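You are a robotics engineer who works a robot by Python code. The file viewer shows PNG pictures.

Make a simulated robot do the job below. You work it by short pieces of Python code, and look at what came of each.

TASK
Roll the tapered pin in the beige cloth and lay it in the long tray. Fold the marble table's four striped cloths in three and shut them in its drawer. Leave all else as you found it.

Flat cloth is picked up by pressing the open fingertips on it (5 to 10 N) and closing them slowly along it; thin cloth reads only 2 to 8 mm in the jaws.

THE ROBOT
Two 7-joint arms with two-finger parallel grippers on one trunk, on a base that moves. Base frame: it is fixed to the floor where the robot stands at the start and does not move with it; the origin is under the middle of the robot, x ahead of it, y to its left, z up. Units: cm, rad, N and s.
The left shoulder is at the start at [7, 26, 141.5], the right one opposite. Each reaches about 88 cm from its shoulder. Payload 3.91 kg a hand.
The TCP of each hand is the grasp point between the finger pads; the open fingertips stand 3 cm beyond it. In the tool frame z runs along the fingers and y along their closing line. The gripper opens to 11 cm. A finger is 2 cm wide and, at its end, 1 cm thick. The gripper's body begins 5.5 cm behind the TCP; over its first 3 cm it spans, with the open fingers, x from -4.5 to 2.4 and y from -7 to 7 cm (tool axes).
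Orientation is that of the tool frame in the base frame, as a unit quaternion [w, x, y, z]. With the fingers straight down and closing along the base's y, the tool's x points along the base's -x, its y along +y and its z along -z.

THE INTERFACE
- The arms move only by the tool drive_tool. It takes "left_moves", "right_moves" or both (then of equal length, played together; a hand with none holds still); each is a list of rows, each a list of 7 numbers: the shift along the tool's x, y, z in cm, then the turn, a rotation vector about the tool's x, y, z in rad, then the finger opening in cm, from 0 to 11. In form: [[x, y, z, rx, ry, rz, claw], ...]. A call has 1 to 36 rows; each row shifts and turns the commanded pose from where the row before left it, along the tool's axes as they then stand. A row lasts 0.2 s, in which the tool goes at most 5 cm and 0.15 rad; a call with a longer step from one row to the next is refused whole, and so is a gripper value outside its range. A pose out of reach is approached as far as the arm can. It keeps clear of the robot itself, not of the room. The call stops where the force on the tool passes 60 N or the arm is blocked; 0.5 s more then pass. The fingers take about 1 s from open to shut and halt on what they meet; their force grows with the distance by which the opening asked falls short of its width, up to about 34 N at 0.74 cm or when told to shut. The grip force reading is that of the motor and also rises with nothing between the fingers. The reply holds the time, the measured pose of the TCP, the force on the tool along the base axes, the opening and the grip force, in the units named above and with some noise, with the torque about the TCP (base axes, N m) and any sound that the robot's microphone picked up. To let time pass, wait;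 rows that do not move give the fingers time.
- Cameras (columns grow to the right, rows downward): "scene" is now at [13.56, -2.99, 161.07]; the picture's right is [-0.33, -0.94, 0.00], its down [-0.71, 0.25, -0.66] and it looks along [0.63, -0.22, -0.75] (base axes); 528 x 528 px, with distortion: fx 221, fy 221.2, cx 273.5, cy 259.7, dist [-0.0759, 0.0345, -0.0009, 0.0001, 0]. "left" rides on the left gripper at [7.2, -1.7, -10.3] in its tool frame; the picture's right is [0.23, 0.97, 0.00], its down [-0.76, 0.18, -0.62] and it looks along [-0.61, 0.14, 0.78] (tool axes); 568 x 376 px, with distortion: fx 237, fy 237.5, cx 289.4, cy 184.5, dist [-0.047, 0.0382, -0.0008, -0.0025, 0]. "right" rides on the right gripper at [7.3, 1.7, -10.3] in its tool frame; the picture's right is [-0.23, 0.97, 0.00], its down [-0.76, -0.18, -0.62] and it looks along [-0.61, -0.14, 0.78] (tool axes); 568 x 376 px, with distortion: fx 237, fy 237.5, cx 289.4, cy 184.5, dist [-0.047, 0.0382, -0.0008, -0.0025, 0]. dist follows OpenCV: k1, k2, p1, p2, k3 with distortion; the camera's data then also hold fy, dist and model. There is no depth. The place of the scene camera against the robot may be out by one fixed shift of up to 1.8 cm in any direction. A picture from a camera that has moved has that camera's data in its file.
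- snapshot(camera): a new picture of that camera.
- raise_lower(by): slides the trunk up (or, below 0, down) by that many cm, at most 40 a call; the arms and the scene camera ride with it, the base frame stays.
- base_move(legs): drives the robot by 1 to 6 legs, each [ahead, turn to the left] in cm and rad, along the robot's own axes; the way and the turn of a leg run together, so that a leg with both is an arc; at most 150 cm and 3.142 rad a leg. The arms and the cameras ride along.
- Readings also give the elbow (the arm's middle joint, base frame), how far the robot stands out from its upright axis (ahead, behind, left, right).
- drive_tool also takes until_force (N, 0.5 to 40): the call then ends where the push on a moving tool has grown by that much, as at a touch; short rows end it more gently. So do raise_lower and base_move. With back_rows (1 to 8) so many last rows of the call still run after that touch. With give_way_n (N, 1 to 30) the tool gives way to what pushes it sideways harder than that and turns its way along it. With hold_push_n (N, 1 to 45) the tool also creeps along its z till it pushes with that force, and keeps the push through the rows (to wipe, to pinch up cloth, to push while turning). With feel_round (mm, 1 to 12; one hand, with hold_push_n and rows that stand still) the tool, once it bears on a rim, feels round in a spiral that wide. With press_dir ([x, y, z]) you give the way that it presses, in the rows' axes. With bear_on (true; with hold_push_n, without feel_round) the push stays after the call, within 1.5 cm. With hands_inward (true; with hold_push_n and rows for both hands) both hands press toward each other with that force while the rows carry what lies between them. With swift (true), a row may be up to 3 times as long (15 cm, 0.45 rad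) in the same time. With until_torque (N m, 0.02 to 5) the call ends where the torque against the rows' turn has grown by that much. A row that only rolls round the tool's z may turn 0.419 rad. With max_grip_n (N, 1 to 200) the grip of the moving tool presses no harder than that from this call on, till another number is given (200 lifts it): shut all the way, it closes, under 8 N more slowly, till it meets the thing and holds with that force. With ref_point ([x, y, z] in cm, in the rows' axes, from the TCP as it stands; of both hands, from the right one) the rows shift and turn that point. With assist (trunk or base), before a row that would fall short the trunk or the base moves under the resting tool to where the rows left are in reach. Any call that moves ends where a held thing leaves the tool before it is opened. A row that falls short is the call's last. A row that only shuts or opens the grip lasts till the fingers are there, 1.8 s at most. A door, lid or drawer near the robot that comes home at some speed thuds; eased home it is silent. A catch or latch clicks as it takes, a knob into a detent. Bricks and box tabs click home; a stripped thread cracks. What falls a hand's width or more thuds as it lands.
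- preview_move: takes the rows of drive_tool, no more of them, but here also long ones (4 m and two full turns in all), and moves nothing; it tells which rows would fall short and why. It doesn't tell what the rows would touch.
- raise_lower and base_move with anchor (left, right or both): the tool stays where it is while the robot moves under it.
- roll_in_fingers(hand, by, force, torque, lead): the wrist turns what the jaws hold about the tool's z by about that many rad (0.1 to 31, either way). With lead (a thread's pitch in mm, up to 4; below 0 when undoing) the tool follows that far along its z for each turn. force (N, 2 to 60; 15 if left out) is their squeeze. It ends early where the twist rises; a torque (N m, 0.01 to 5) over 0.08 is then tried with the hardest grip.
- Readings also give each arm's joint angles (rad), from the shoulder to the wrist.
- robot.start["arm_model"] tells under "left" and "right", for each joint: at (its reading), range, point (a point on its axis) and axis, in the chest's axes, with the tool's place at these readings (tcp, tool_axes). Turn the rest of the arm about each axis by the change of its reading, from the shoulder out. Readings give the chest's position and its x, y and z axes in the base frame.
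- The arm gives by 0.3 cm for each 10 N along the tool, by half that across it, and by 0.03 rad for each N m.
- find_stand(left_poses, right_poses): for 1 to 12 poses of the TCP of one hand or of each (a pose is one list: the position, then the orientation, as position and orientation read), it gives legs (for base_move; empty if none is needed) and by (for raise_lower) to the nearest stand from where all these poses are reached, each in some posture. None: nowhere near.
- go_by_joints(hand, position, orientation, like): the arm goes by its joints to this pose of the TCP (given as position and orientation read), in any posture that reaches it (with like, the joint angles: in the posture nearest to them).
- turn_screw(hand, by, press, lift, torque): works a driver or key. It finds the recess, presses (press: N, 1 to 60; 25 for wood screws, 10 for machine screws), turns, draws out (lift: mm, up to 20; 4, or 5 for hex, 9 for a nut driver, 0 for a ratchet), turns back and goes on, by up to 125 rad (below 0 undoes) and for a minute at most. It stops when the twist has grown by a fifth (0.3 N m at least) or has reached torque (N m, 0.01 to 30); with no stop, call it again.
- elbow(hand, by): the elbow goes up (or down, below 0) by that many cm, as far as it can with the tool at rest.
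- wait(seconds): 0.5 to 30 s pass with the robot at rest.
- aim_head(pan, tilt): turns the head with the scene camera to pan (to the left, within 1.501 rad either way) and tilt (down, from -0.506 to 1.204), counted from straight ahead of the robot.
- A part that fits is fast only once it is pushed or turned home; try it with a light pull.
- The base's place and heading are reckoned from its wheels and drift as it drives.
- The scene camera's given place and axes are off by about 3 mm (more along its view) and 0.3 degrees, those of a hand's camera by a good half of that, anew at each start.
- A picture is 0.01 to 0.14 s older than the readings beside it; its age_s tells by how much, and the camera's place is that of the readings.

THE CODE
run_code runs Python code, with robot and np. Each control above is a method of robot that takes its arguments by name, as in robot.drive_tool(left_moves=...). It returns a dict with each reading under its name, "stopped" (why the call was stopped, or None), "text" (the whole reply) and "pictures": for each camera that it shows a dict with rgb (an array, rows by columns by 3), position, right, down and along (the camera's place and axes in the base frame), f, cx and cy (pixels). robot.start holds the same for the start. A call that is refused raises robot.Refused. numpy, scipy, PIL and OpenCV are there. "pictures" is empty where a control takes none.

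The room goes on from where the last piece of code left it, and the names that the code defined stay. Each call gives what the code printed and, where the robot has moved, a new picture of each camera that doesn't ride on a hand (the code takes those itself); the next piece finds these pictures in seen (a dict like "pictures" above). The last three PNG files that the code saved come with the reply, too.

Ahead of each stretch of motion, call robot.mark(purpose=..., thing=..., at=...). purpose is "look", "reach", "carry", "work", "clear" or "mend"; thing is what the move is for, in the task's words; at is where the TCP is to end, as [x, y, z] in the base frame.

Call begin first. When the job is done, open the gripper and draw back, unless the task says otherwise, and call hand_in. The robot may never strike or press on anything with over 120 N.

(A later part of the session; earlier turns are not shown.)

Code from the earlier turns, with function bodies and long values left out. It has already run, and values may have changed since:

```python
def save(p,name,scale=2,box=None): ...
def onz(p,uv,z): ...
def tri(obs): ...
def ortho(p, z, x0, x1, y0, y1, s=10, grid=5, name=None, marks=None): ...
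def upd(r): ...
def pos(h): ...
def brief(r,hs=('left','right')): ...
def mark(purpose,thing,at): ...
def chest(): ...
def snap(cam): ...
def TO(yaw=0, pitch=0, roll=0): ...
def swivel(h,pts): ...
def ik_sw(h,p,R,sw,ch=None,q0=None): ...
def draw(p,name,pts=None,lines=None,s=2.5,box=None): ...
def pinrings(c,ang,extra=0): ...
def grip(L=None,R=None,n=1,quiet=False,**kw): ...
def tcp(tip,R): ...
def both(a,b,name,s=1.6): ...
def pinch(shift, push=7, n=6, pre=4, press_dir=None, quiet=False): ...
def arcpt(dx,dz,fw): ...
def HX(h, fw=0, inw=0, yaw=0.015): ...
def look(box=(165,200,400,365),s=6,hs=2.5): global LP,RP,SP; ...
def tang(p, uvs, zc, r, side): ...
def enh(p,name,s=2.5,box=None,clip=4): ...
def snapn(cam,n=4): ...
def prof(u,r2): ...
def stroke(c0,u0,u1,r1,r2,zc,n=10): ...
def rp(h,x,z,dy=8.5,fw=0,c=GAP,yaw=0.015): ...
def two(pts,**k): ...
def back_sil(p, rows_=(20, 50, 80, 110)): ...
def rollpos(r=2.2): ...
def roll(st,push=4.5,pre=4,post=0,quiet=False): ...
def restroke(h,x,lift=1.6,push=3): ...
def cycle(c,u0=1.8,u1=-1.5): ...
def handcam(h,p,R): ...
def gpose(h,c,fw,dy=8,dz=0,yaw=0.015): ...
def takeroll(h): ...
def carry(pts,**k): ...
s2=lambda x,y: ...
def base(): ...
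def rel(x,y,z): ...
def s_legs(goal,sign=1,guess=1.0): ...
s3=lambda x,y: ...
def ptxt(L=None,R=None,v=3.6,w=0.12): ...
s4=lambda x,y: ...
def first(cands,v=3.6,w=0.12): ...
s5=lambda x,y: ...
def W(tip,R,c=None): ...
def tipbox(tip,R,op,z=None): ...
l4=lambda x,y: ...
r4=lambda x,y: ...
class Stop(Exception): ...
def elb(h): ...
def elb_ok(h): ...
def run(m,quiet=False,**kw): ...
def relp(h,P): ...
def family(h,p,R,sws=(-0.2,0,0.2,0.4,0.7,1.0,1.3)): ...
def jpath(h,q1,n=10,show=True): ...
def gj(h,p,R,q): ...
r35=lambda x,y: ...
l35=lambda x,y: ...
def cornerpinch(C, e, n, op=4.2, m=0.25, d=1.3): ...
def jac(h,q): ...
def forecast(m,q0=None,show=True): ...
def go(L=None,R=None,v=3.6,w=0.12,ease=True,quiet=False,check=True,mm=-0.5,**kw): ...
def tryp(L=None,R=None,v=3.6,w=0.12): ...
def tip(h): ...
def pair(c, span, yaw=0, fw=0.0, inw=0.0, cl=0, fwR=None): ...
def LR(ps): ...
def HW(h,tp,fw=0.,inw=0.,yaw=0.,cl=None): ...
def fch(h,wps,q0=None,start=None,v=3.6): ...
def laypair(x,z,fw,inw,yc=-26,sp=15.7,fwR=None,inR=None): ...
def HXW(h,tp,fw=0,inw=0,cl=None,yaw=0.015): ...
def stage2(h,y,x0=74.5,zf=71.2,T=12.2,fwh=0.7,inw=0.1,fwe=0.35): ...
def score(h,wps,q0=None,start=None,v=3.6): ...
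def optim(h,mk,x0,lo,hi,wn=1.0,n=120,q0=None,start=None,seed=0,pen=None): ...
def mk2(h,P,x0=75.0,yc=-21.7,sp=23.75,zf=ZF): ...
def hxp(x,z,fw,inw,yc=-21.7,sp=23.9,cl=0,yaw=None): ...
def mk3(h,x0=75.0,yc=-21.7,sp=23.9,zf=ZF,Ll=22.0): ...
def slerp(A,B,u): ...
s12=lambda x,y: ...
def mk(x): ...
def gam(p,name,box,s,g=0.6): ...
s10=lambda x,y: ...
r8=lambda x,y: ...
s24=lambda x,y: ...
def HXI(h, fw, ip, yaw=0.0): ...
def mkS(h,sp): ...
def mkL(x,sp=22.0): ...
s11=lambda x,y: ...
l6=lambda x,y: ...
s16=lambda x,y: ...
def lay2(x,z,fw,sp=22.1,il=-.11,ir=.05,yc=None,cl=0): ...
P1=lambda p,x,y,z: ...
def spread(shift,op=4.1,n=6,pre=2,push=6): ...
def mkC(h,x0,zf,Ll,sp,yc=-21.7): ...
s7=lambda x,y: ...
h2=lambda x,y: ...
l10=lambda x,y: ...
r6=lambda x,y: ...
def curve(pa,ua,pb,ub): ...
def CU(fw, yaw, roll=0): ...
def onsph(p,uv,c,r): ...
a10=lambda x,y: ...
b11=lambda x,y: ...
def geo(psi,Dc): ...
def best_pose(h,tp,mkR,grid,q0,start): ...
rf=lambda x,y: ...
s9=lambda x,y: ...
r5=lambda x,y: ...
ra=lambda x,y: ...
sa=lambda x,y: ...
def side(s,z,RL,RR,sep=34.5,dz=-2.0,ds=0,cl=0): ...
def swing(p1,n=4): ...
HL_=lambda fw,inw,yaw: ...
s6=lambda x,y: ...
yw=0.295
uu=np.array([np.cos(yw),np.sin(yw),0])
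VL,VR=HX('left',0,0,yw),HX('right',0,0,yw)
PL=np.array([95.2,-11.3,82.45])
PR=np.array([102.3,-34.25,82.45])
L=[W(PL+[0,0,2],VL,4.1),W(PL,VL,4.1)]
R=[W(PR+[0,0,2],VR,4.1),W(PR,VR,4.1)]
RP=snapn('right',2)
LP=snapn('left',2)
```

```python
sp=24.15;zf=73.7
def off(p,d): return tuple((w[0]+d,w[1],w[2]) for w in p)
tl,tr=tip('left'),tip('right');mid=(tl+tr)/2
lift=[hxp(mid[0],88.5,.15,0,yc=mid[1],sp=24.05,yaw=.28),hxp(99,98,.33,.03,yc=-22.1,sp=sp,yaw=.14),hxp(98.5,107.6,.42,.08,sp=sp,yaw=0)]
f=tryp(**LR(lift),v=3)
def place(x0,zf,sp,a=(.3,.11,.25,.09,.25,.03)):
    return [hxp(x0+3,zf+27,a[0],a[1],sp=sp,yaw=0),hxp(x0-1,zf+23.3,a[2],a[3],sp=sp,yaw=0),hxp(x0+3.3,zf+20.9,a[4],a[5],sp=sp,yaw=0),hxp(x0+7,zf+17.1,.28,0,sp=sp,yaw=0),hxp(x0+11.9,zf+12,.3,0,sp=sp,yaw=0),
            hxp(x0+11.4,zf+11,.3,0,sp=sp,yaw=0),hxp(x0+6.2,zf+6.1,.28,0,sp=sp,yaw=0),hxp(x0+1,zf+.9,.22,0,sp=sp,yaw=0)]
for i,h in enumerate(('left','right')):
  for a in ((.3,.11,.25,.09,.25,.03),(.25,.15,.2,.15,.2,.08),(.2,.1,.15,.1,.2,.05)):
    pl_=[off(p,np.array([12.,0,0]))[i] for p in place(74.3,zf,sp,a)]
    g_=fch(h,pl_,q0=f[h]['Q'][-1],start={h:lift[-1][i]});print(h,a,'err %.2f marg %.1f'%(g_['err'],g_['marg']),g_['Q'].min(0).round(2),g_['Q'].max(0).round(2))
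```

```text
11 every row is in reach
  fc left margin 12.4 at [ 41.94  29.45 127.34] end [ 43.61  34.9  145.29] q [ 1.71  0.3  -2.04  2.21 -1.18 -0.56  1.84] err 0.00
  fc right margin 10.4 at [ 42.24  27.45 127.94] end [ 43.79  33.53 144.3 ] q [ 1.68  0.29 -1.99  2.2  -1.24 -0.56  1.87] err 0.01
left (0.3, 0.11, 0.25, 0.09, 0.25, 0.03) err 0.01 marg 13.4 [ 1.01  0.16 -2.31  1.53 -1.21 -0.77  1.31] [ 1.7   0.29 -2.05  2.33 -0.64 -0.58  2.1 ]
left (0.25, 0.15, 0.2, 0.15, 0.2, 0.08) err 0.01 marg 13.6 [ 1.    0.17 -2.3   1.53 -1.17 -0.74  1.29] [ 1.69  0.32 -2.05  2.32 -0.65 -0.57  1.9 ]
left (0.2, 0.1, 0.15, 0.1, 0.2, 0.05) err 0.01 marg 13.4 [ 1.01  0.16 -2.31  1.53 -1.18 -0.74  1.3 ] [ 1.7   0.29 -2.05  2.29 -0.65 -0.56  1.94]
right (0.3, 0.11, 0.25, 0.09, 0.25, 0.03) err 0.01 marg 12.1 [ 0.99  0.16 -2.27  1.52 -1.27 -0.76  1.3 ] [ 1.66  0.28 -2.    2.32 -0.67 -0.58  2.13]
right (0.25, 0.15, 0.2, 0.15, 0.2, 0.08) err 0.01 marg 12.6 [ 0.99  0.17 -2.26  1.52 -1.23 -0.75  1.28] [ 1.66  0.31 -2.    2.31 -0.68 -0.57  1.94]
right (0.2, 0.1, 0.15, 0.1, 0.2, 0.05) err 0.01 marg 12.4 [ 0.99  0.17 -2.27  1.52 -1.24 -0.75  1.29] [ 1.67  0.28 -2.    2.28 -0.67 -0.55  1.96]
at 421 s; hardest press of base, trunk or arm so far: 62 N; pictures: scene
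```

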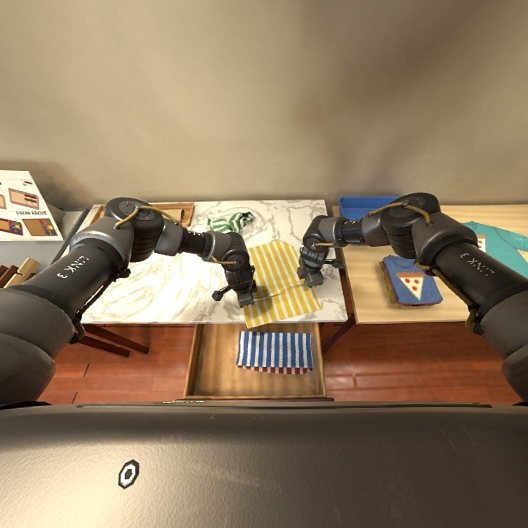

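```python
mark('carry','yellow striped cloth',lift[-1][0][0])
r=go(**LR(lift),v=3)
mark('carry','yellow striped cloth',pos('left')+[-12,0,0])
r=upd(robot.base_move(legs=[[-12,0]]));brief(r);print(base(),chest()[0])
RP=snap('right');LP=snap('left');SP=snapn('scene',2)
save(RP,'r.png',2);save(LP,'l.png',2);gam(SP,'s.png',(200,200,350,350),7,1)
```

```text
t 423.7 stopped=None
 l p=[97.54, -9.21, 110.1] F=[0.2, -1.8, -0.3] open=0.23 g=33.8 elb=[94.7, 12.6, 145.1] j=[1.707, 0.302, -2.042, 2.204, -1.178, -0.565, 1.838]
 r p=[97.52, -33.97, 110.09] F=[0.6, 1.5, -0.6] open=0.23 g=33.7 elb=[95.1, -56.0, 144.0] j=[1.674, 0.286, -1.988, 2.192, -1.244, -0.562, 1.859]
  >> left joints allow a turn about the tool's z of: [4.887, -1.047] | right joints allow a turn about the tool's z of: [1.047, -4.887] | hardest press of base, trunk or arm so far: 62 N | stops so far: 2
t 425.9 stopped=None
 l p=[85.84, -9.22, 109.97] F=[0.5, -1.0, -0.4] open=0.23 g=33.8 elb=[82.9, 12.6, 145.0] j=[1.705, 0.3, -2.042, 2.204, -1.178, -0.567, 1.84]
 r p=[85.83, -33.95, 109.98] F=[1.1, 1.3, -0.6] open=0.23 g=34.1 elb=[83.3, -55.9, 143.9] j=[1.672, 0.284, -1.99, 2.192, -1.244, -0.564, 1.859]
  >> hardest press of base, trunk or arm so far: 62 N | stops so far: 2
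[ 39.44 -21.83  -0.  ] [ 39.44 -22.11 141.44]
at 428 s; hardest press of base, trunk or arm so far: 62 N; pictures: scene, r.png, l.png, s.png
```

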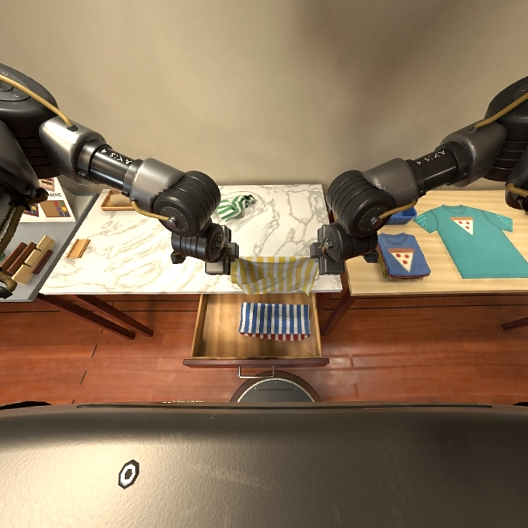

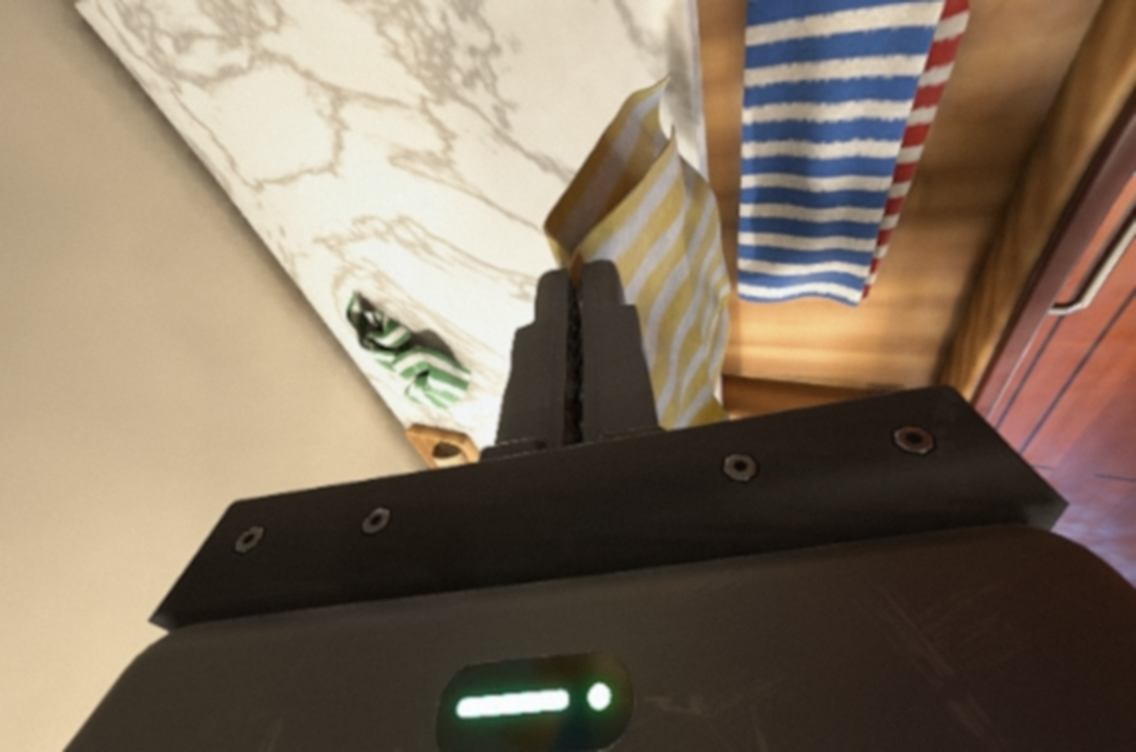

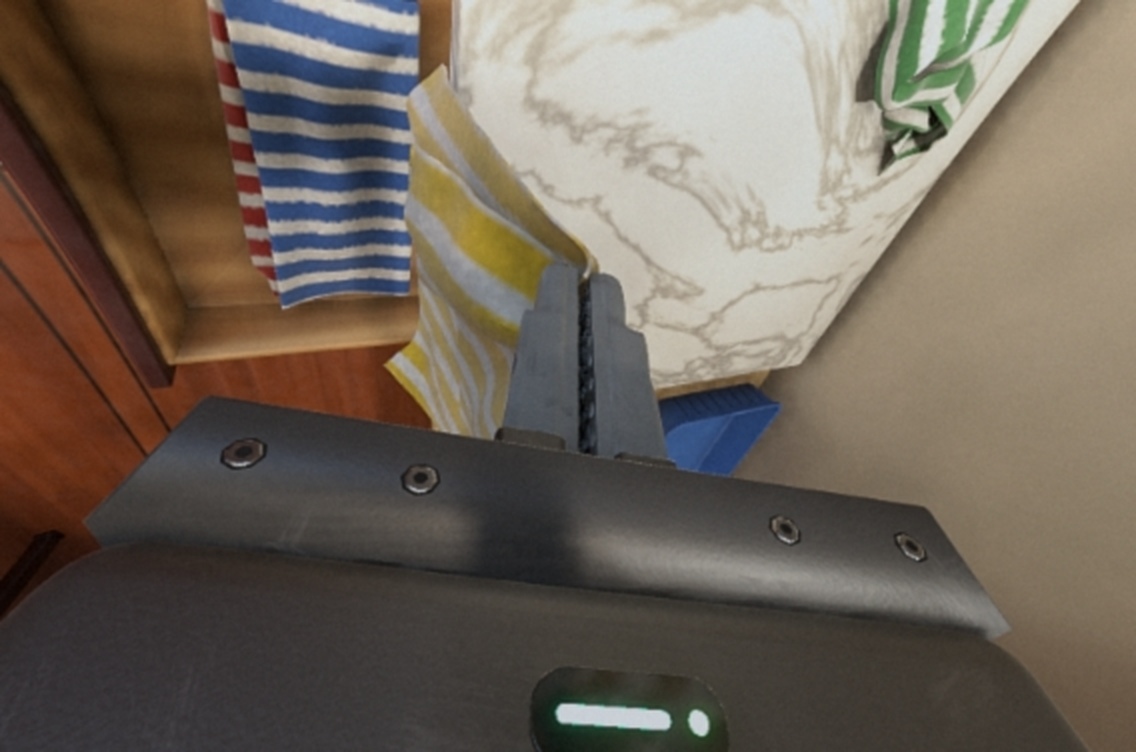

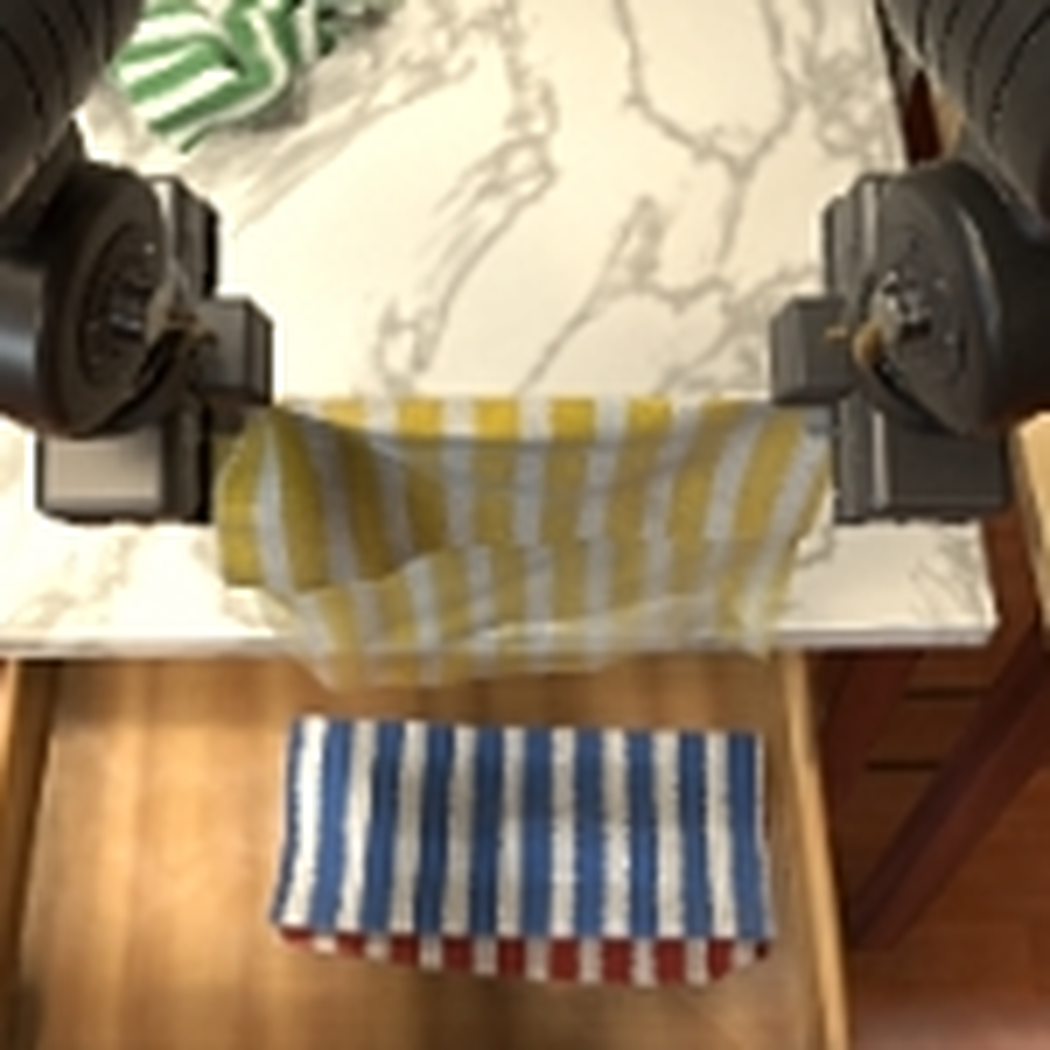

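```python
x0=74.3
ps=[hxp(78,zf+28.5,.3,.12,sp=sp,yaw=0),hxp(x0-1.2,zf+24.8,.22,.12,sp=sp,yaw=0)]
f=tryp(**LR(ps),v=2.4)
mark('carry','yellow striped cloth',ps[-1][0][0])
r=go(**LR(ps),v=[2.4,1.8])
RP=snap('right');LP=snap('left');SP=snapn('scene',2)
save(RP,'r.png',2);save(LP,'l.png',2);gam(SP,'s.png',(205,235,345,385),7,.8)
```

```text
9 every row is in reach
  fc left margin 13.8 at [ 44.13  30.8  135.83] end [ 44.13  30.8  135.83] q [ 1.47  0.2  -2.17  2.36 -1.19 -0.75  2.08] err 0.00
  fc right margin 13.8 at [ 44.14  30.83 134.8 ] end [ 44.14  30.83 134.8 ] q [ 1.44  0.19 -2.12  2.36 -1.25 -0.74  2.11] err 0.00
t 432.8 stopped=None
 l p=[72.28, -9.26, 101.44] F=[0.4, -1.2, 0.1] open=0.23 g=34.2 elb=[83.3, 9.1, 135.5] j=[1.464, 0.202, -2.154, 2.372, -1.21, -0.754, 2.096]
 r p=[72.33, -34.12, 101.46] F=[0.5, 0.7, -0.1] open=0.23 g=34.0 elb=[83.6, -52.0, 135.8] j=[1.475, 0.175, -2.157, 2.361, -1.203, -0.737, 2.117]
  >> left joints allow a turn about the tool's z of: [5.061, -0.873] | right joints allow a turn about the tool's z of: [0.873, -5.061] | hardest press of base, trunk or arm so far: 62 N | stops so far: 2
at 435 s; hardest press of base, trunk or arm so far: 62 N; pictures: scene, r.png, l.png, s.png
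```

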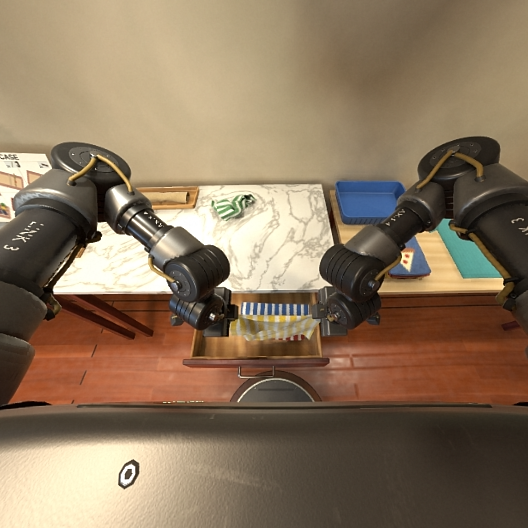

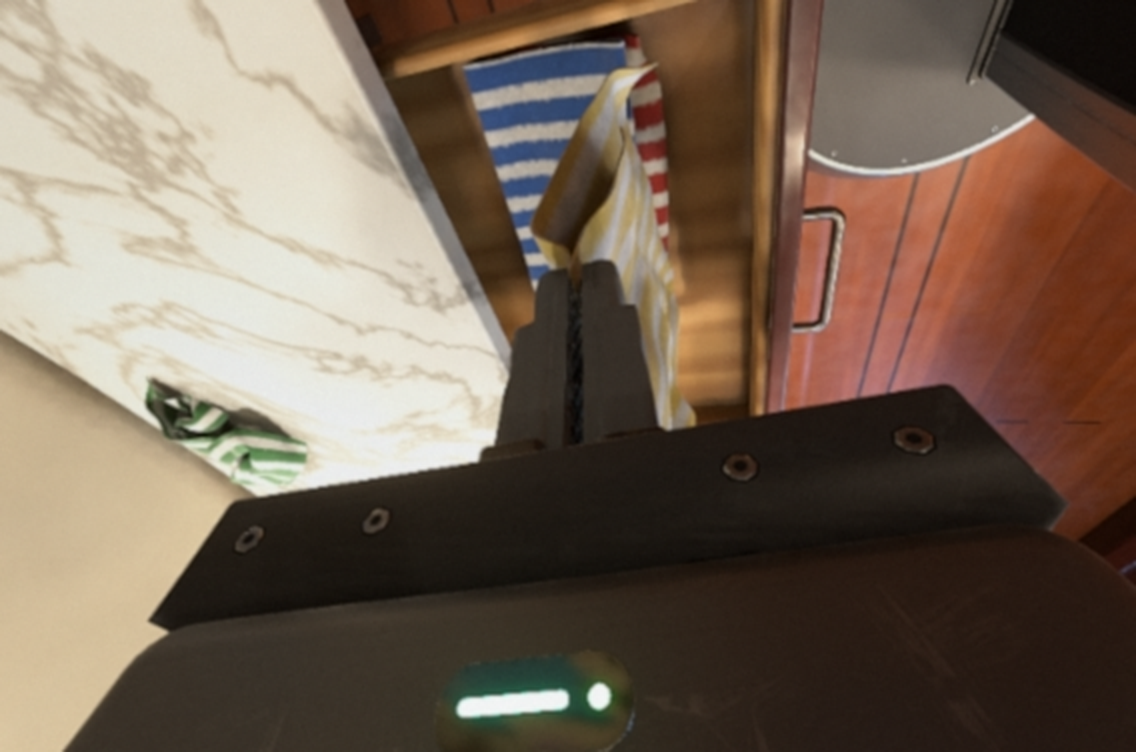

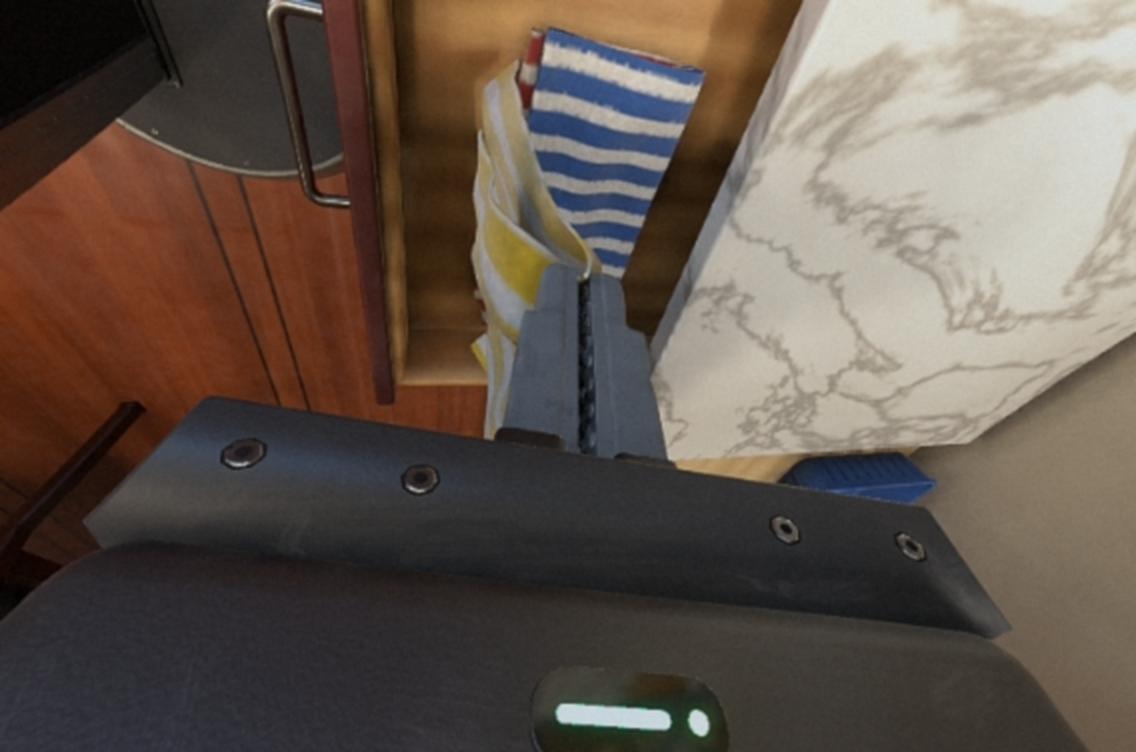

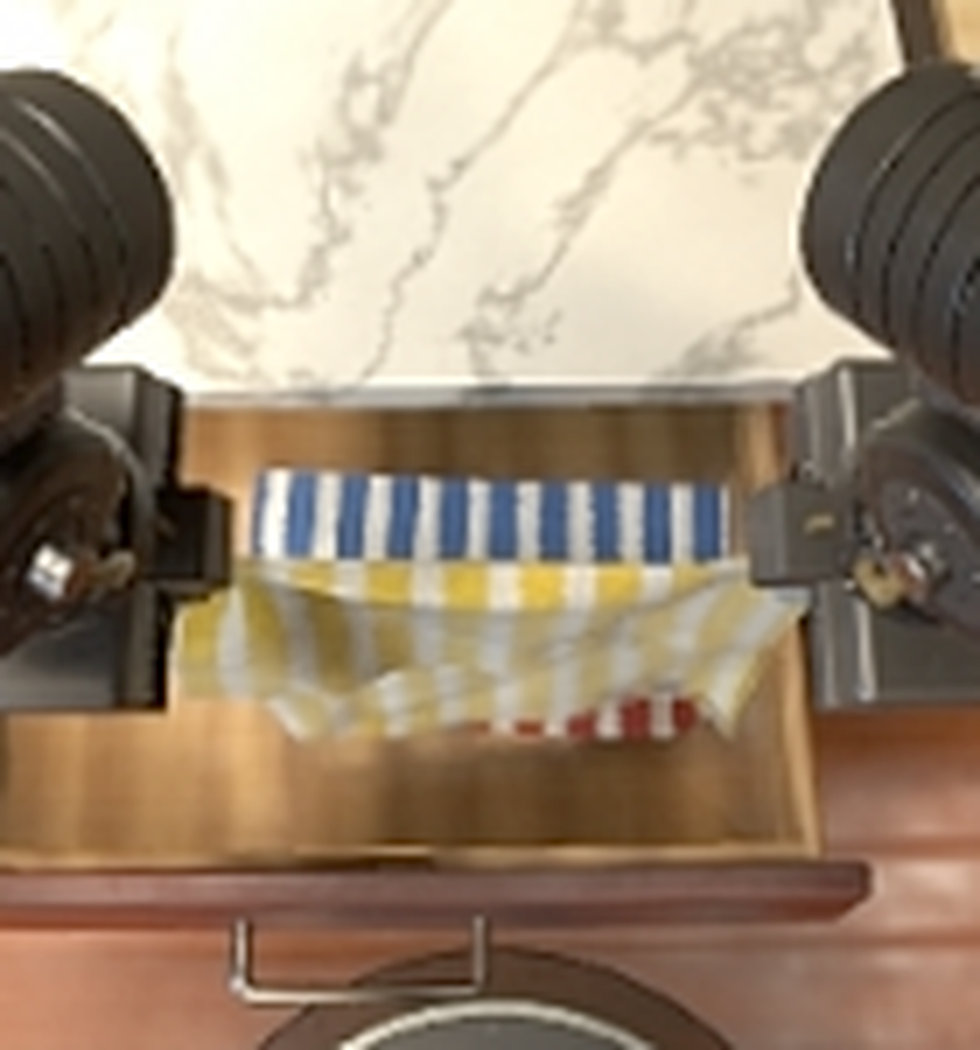

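```python
RP=snapn('right',2);LP=snapn('left',2);SP=snapn('scene',2)
gam(RP,'r.png',(220,0,400,230),5,.8);gam(LP,'l.png',(190,0,370,230),5,.7);gam(SP,'s.png',(222,295,330,350),10,.8)
```

```text
at 435 s; hardest press of base, trunk or arm so far: 62 N; pictures: r.png, l.png, s.png
```

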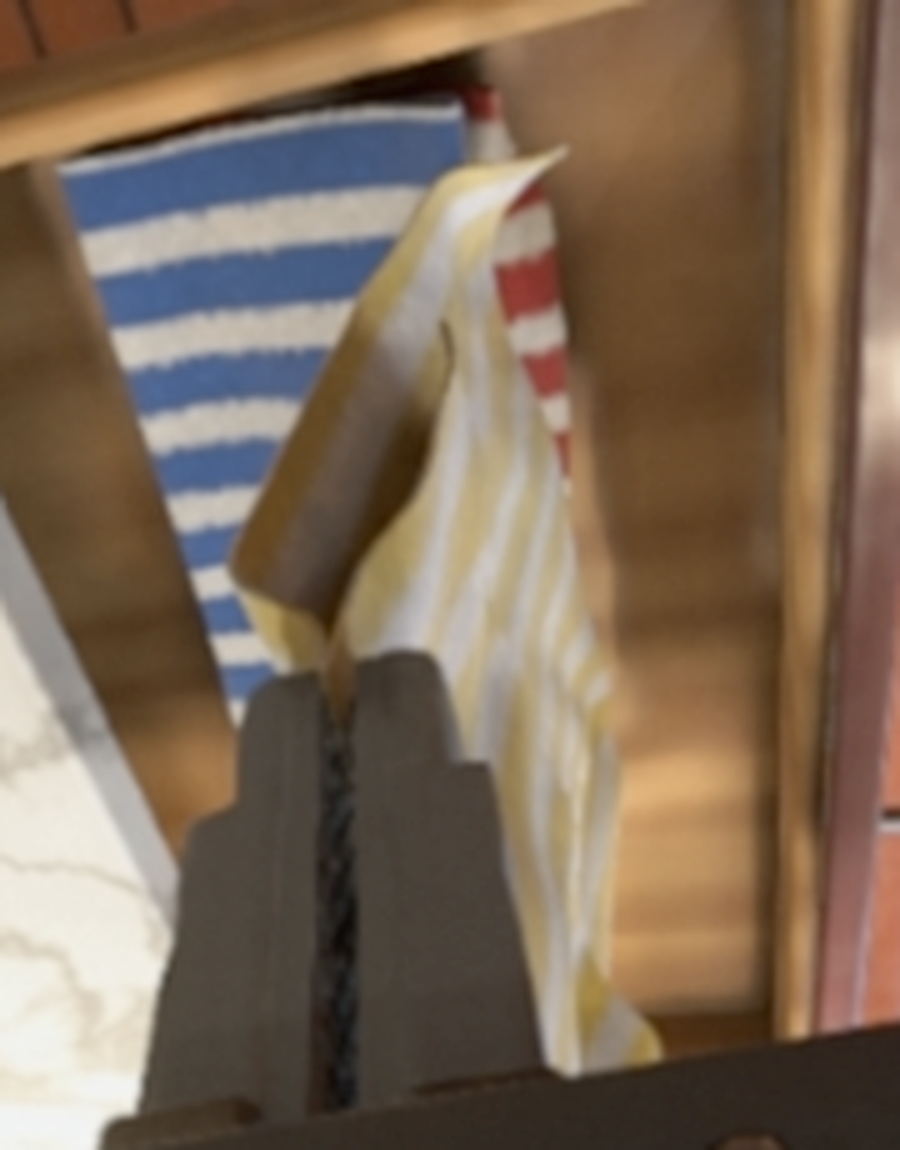

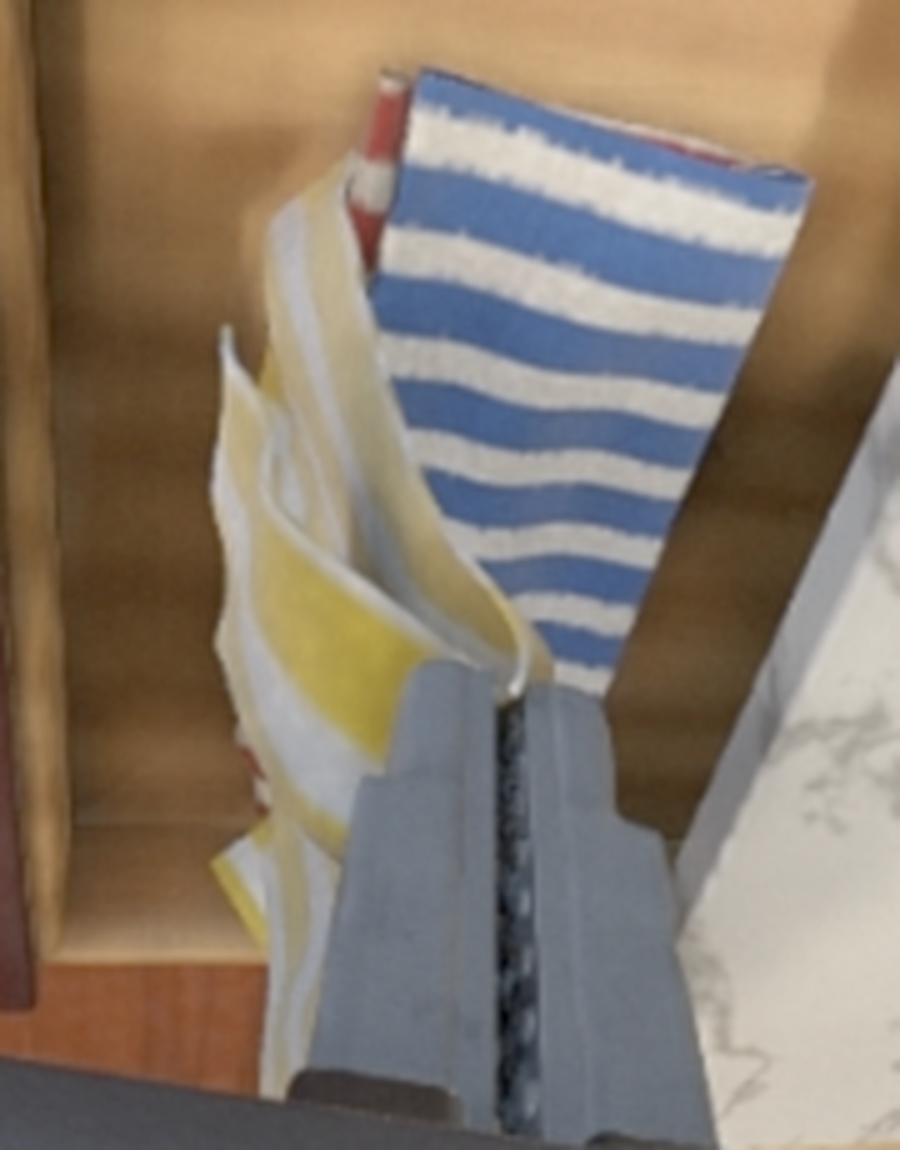

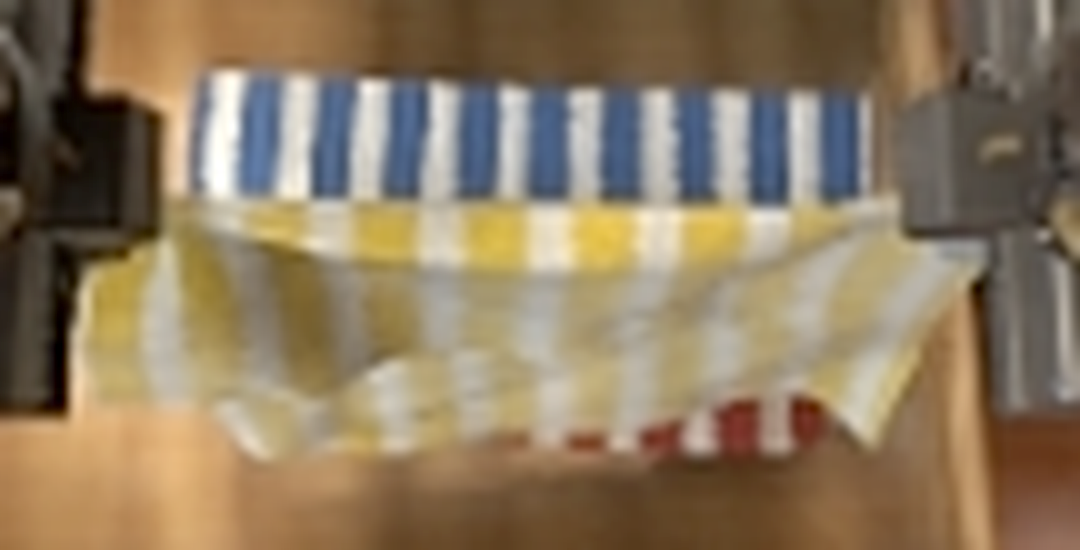

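```python
zf=73.5;x0=74.5
H=lambda x,z,fw,inw=0,cl=0,s=0:hxp(x,z,fw,inw,sp=sp+s,yaw=0,cl=cl)
ps=[H(x0-.8,zf+23.2,.22,.1),H(x0+3.3,zf+20.9,.25,.03),H(x0+7,zf+17.1,.28)]
mark('work','yellow striped cloth',ps[-1][0][0])
r=go(**LR(ps),v=[1.2,1.5,1.8])
RP=snapn('right',2);LP=snapn('left',2);SP=snapn('scene',2)
save(RP,'r.png',2);save(LP,'l.png',2);gam(SP,'s.png',(222,270,330,355),10,.8)
```

```text
t 437.9 stopped=None
 l p=[80.61, -9.63, 93.46] F=[-0.3, -0.4, -0.2] open=0.23 g=34.0 elb=[82.2, 9.5, 131.1] j=[1.335, 0.213, -2.166, 1.915, -1.049, -0.705, 1.66]
 r p=[80.66, -33.78, 93.5] F=[0.3, -0.1, 0.1] open=0.23 g=34.1 elb=[82.6, -52.6, 131.3] j=[1.344, 0.188, -2.176, 1.906, -1.051, -0.693, 1.695]
  >> left joints allow a turn about the tool's z of: [4.712, -1.396] | right joints allow a turn about the tool's z of: [1.396, -4.887] | hardest press of base, trunk or arm so far: 62 N | stops so far: 2
at 439 s; hardest press of base, trunk or arm so far: 62 N; pictures: scene, r.png, l.png, s.png
```

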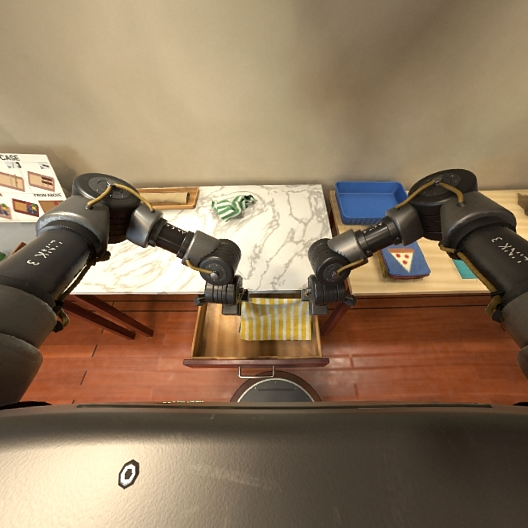

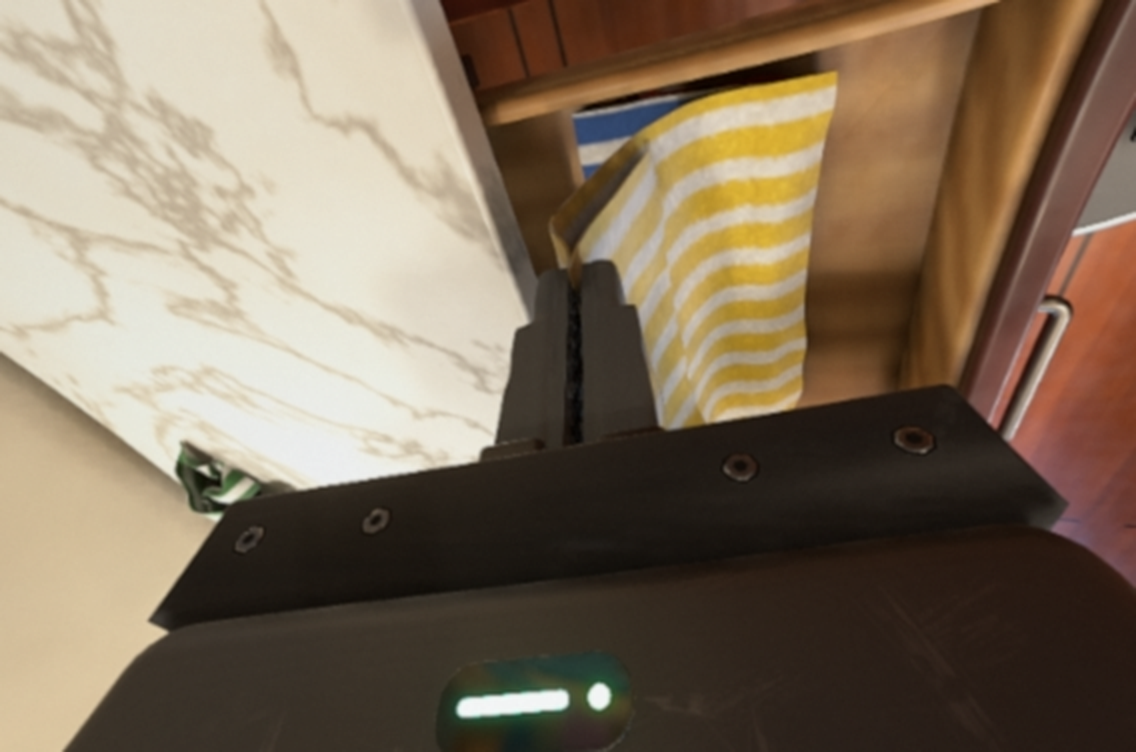

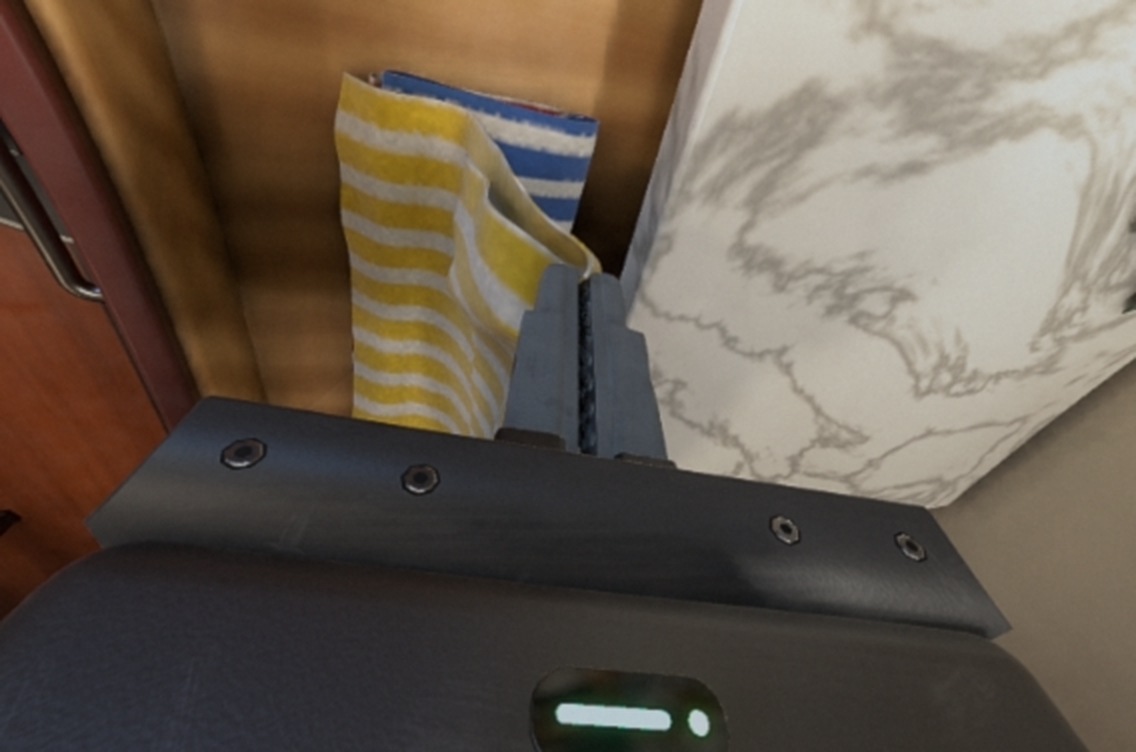

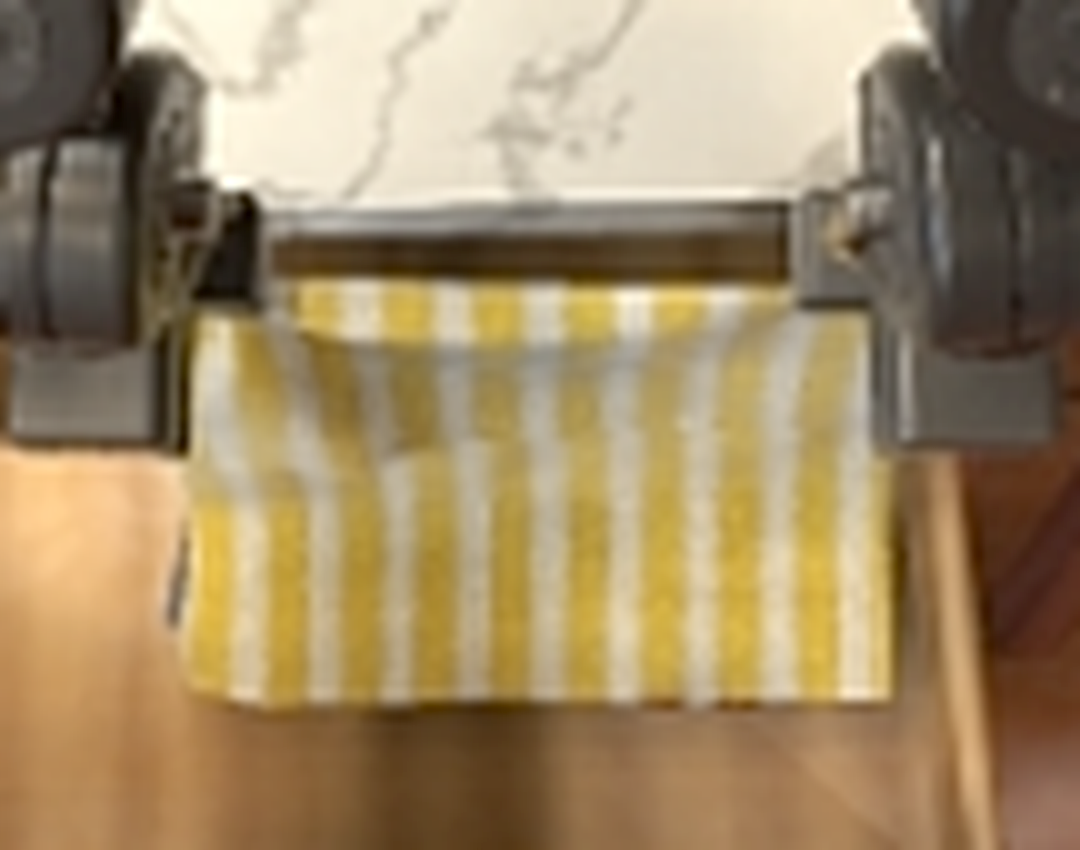

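```python
sb=lambda x,y:(222+x/10-.5,270+y/10-.5)
print(tri([(LP,h2(345,73)),(SP,sb(188,688))]),tri([(RP,h2(837,72)),(SP,sb(890,698))]))
for z in (72,73,74): print(z,onz(LP,[h2(345,73),h2(341,170),h2(352,300),h2(352,410)],z).round(1).tolist(),onz(RP,[h2(837,72),h2(812,220),h2(802,395)],z).round(1).tolist())
print(tip('left'),tip('right'))
```

```text
(array([73.43, -8.44, 70.89]), [array([-0.1, -0.2]), array([ 0., -0.])]) (array([ 72.43, -35.35,  74.19]), [array([ 1. , -1.1]), array([-0.2, -0.2])])
72 [[73.5, -8.2, 72.0], [73.0, -13.3, 72.0], [73.0, -22.3, 72.0], [72.4, -33.1, 72.0]] [[72.2, -34.8, 72.0], [72.9, -26.8, 72.0], [72.8, -11.7, 72.0]]
73 [[73.6, -8.1, 73.0], [73.1, -13.0, 73.0], [73.1, -21.6, 73.0], [72.5, -32.1, 73.0]] [[72.4, -35.0, 73.0], [73.0, -27.3, 73.0], [72.9, -12.7, 73.0]]
74 [[73.7, -7.9, 74.0], [73.2, -12.6, 74.0], [73.2, -21.0, 74.0], [72.6, -31.1, 74.0]] [[72.5, -35.2, 74.0], [73.1, -27.8, 74.0], [73.0, -13.6, 74.0]]
[81.44 -9.63 90.58] [ 81.49 -33.78  90.62]
at 439 s; hardest press of base, trunk or arm so far: 62 N; pictures: none, as the robot has not moved
```

```python
x0=72.8
ps=[H(x0+11.9,zf+12,.3),H(x0+11.4,zf+11,.3),H(x0+6.2,zf+6.1,.28),H(x0+1,zf+1.0,.22)]
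f=tryp(**LR(ps),v=1.8)
mark('work','yellow striped cloth',ps[-1][0][0])
r=go(**LR(ps),v=[1.8,1,1.8,1.6])
RP=snapn('right',2);LP=snapn('left',2);SP=snapn('scene',2)
save(RP,'r.png',2);save(LP,'l.png',2);gam(SP,'s.png',(222,270,330,355),10,.8)
```

```text
14 every row is in reach
  fc left margin 12.8 at [ 36.96  29.77 119.01] end [ 36.96  29.77 119.01] q [ 0.99  0.16 -2.32  1.56 -0.65 -0.78  1.32] err 0.01
  fc right margin 12.2 at [ 37.3   29.19 119.14] end [ 37.3   29.19 119.14] q [ 0.99  0.14 -2.33  1.55 -0.66 -0.77  1.36] err 0.01
t 442.0 stopped=None
 l p=[73.18, -9.61, 77.48] F=[0.1, -0.5, 0.1] open=0.23 g=33.6 elb=[74.49, 10.5, 117.0] j=[0.904, 0.243, -2.138, 1.555, -0.714, -0.838, 1.189]
 r p=[73.17, -33.78, 77.45] F=[0.3, 0.0, 0.2] open=0.23 g=34.0 elb=[74.9, -53.8, 117.1] j=[0.913, 0.22, -2.161, 1.55, -0.707, -0.838, 1.21]
  >> left joints allow a turn about the tool's z of: [4.538, -4.887] | right joints allow a turn about the tool's z of: [4.887, -4.538] | hardest press of base, trunk or arm so far: 62 N | stops so far: 2
at 442 s; hardest press of base, trunk or arm so far: 62 N; pictures: scene, r.png, l.png, s.png
```

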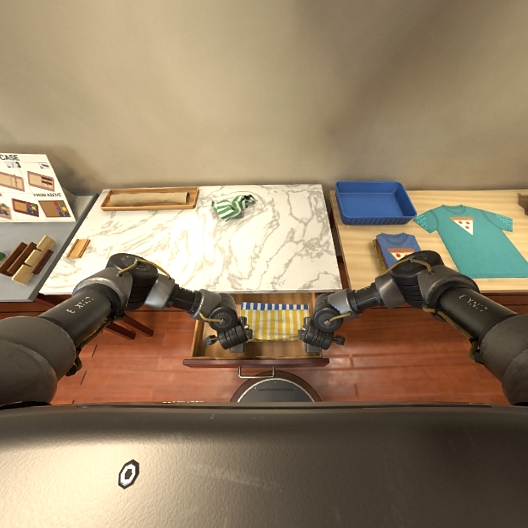

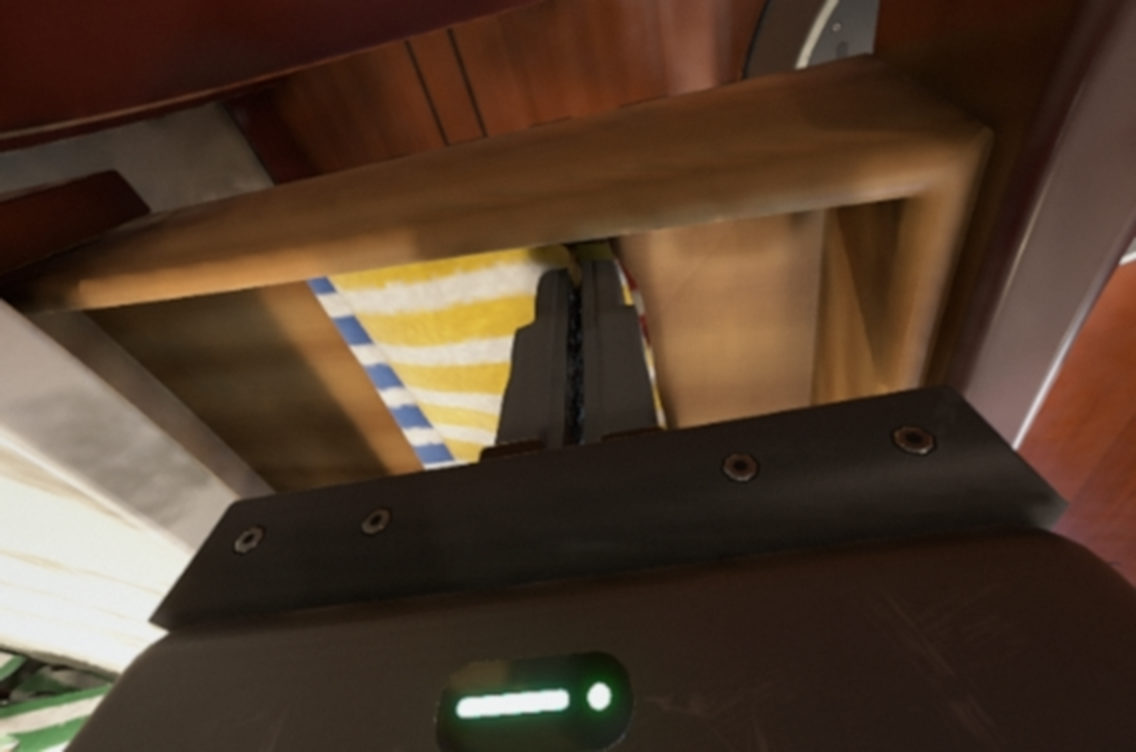

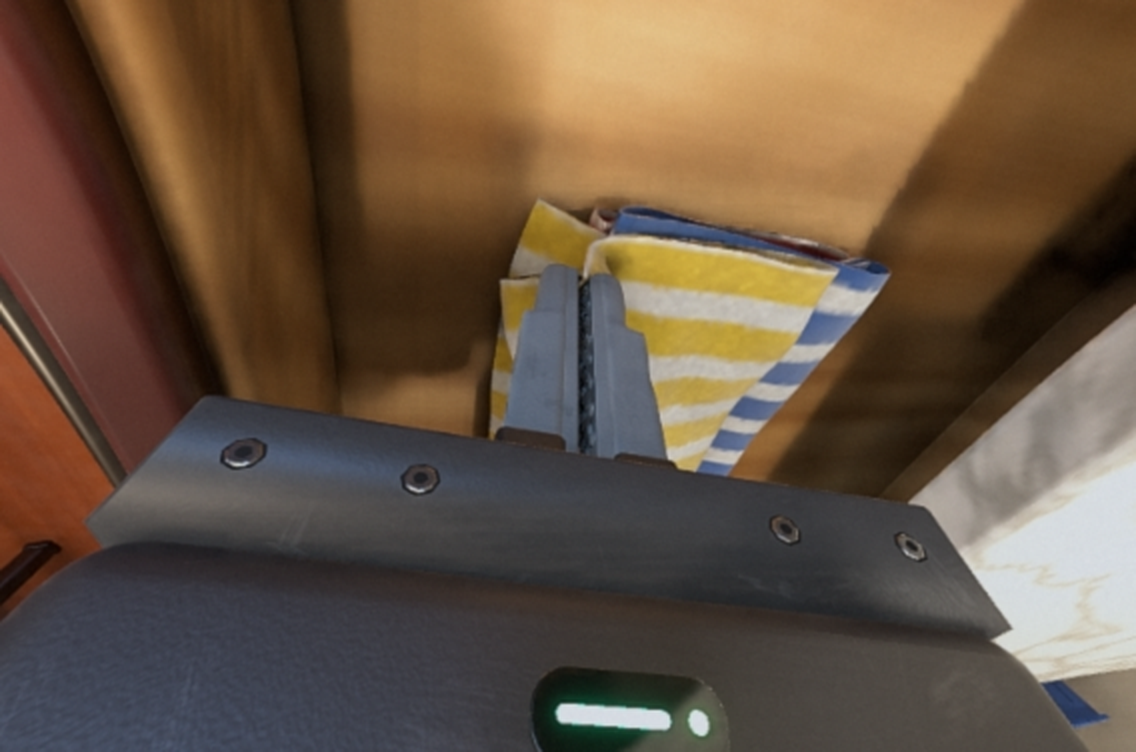

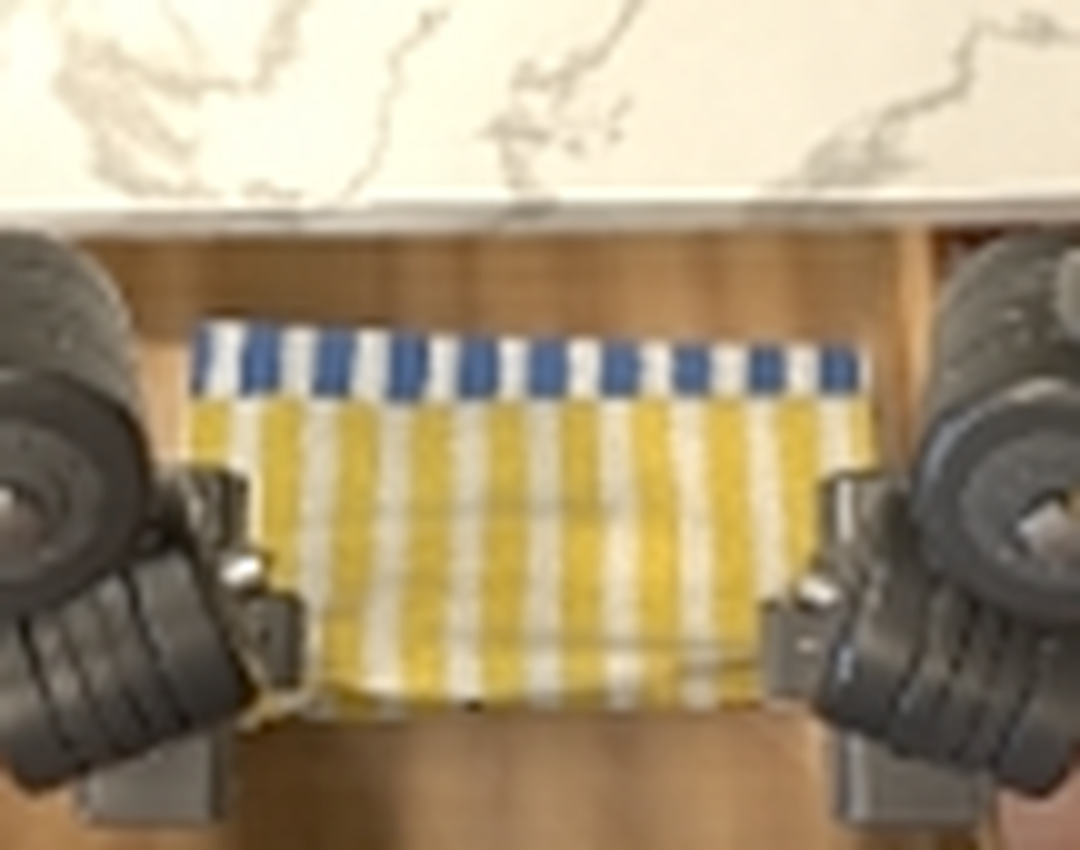

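```python
LP=snapn('left',8);gam(LP,'l.png',(225,85,345,225),8,.7)
RP=snapn('right',8);gam(RP,'r.png',(250,100,360,225),8,.7)
SP=snapn('scene',8);gam(SP,'s.png',(232,322,282,352),20,.8)
```

```text
at 442 s; hardest press of base, trunk or arm so far: 62 N; pictures: l.png, r.png, s.png
```

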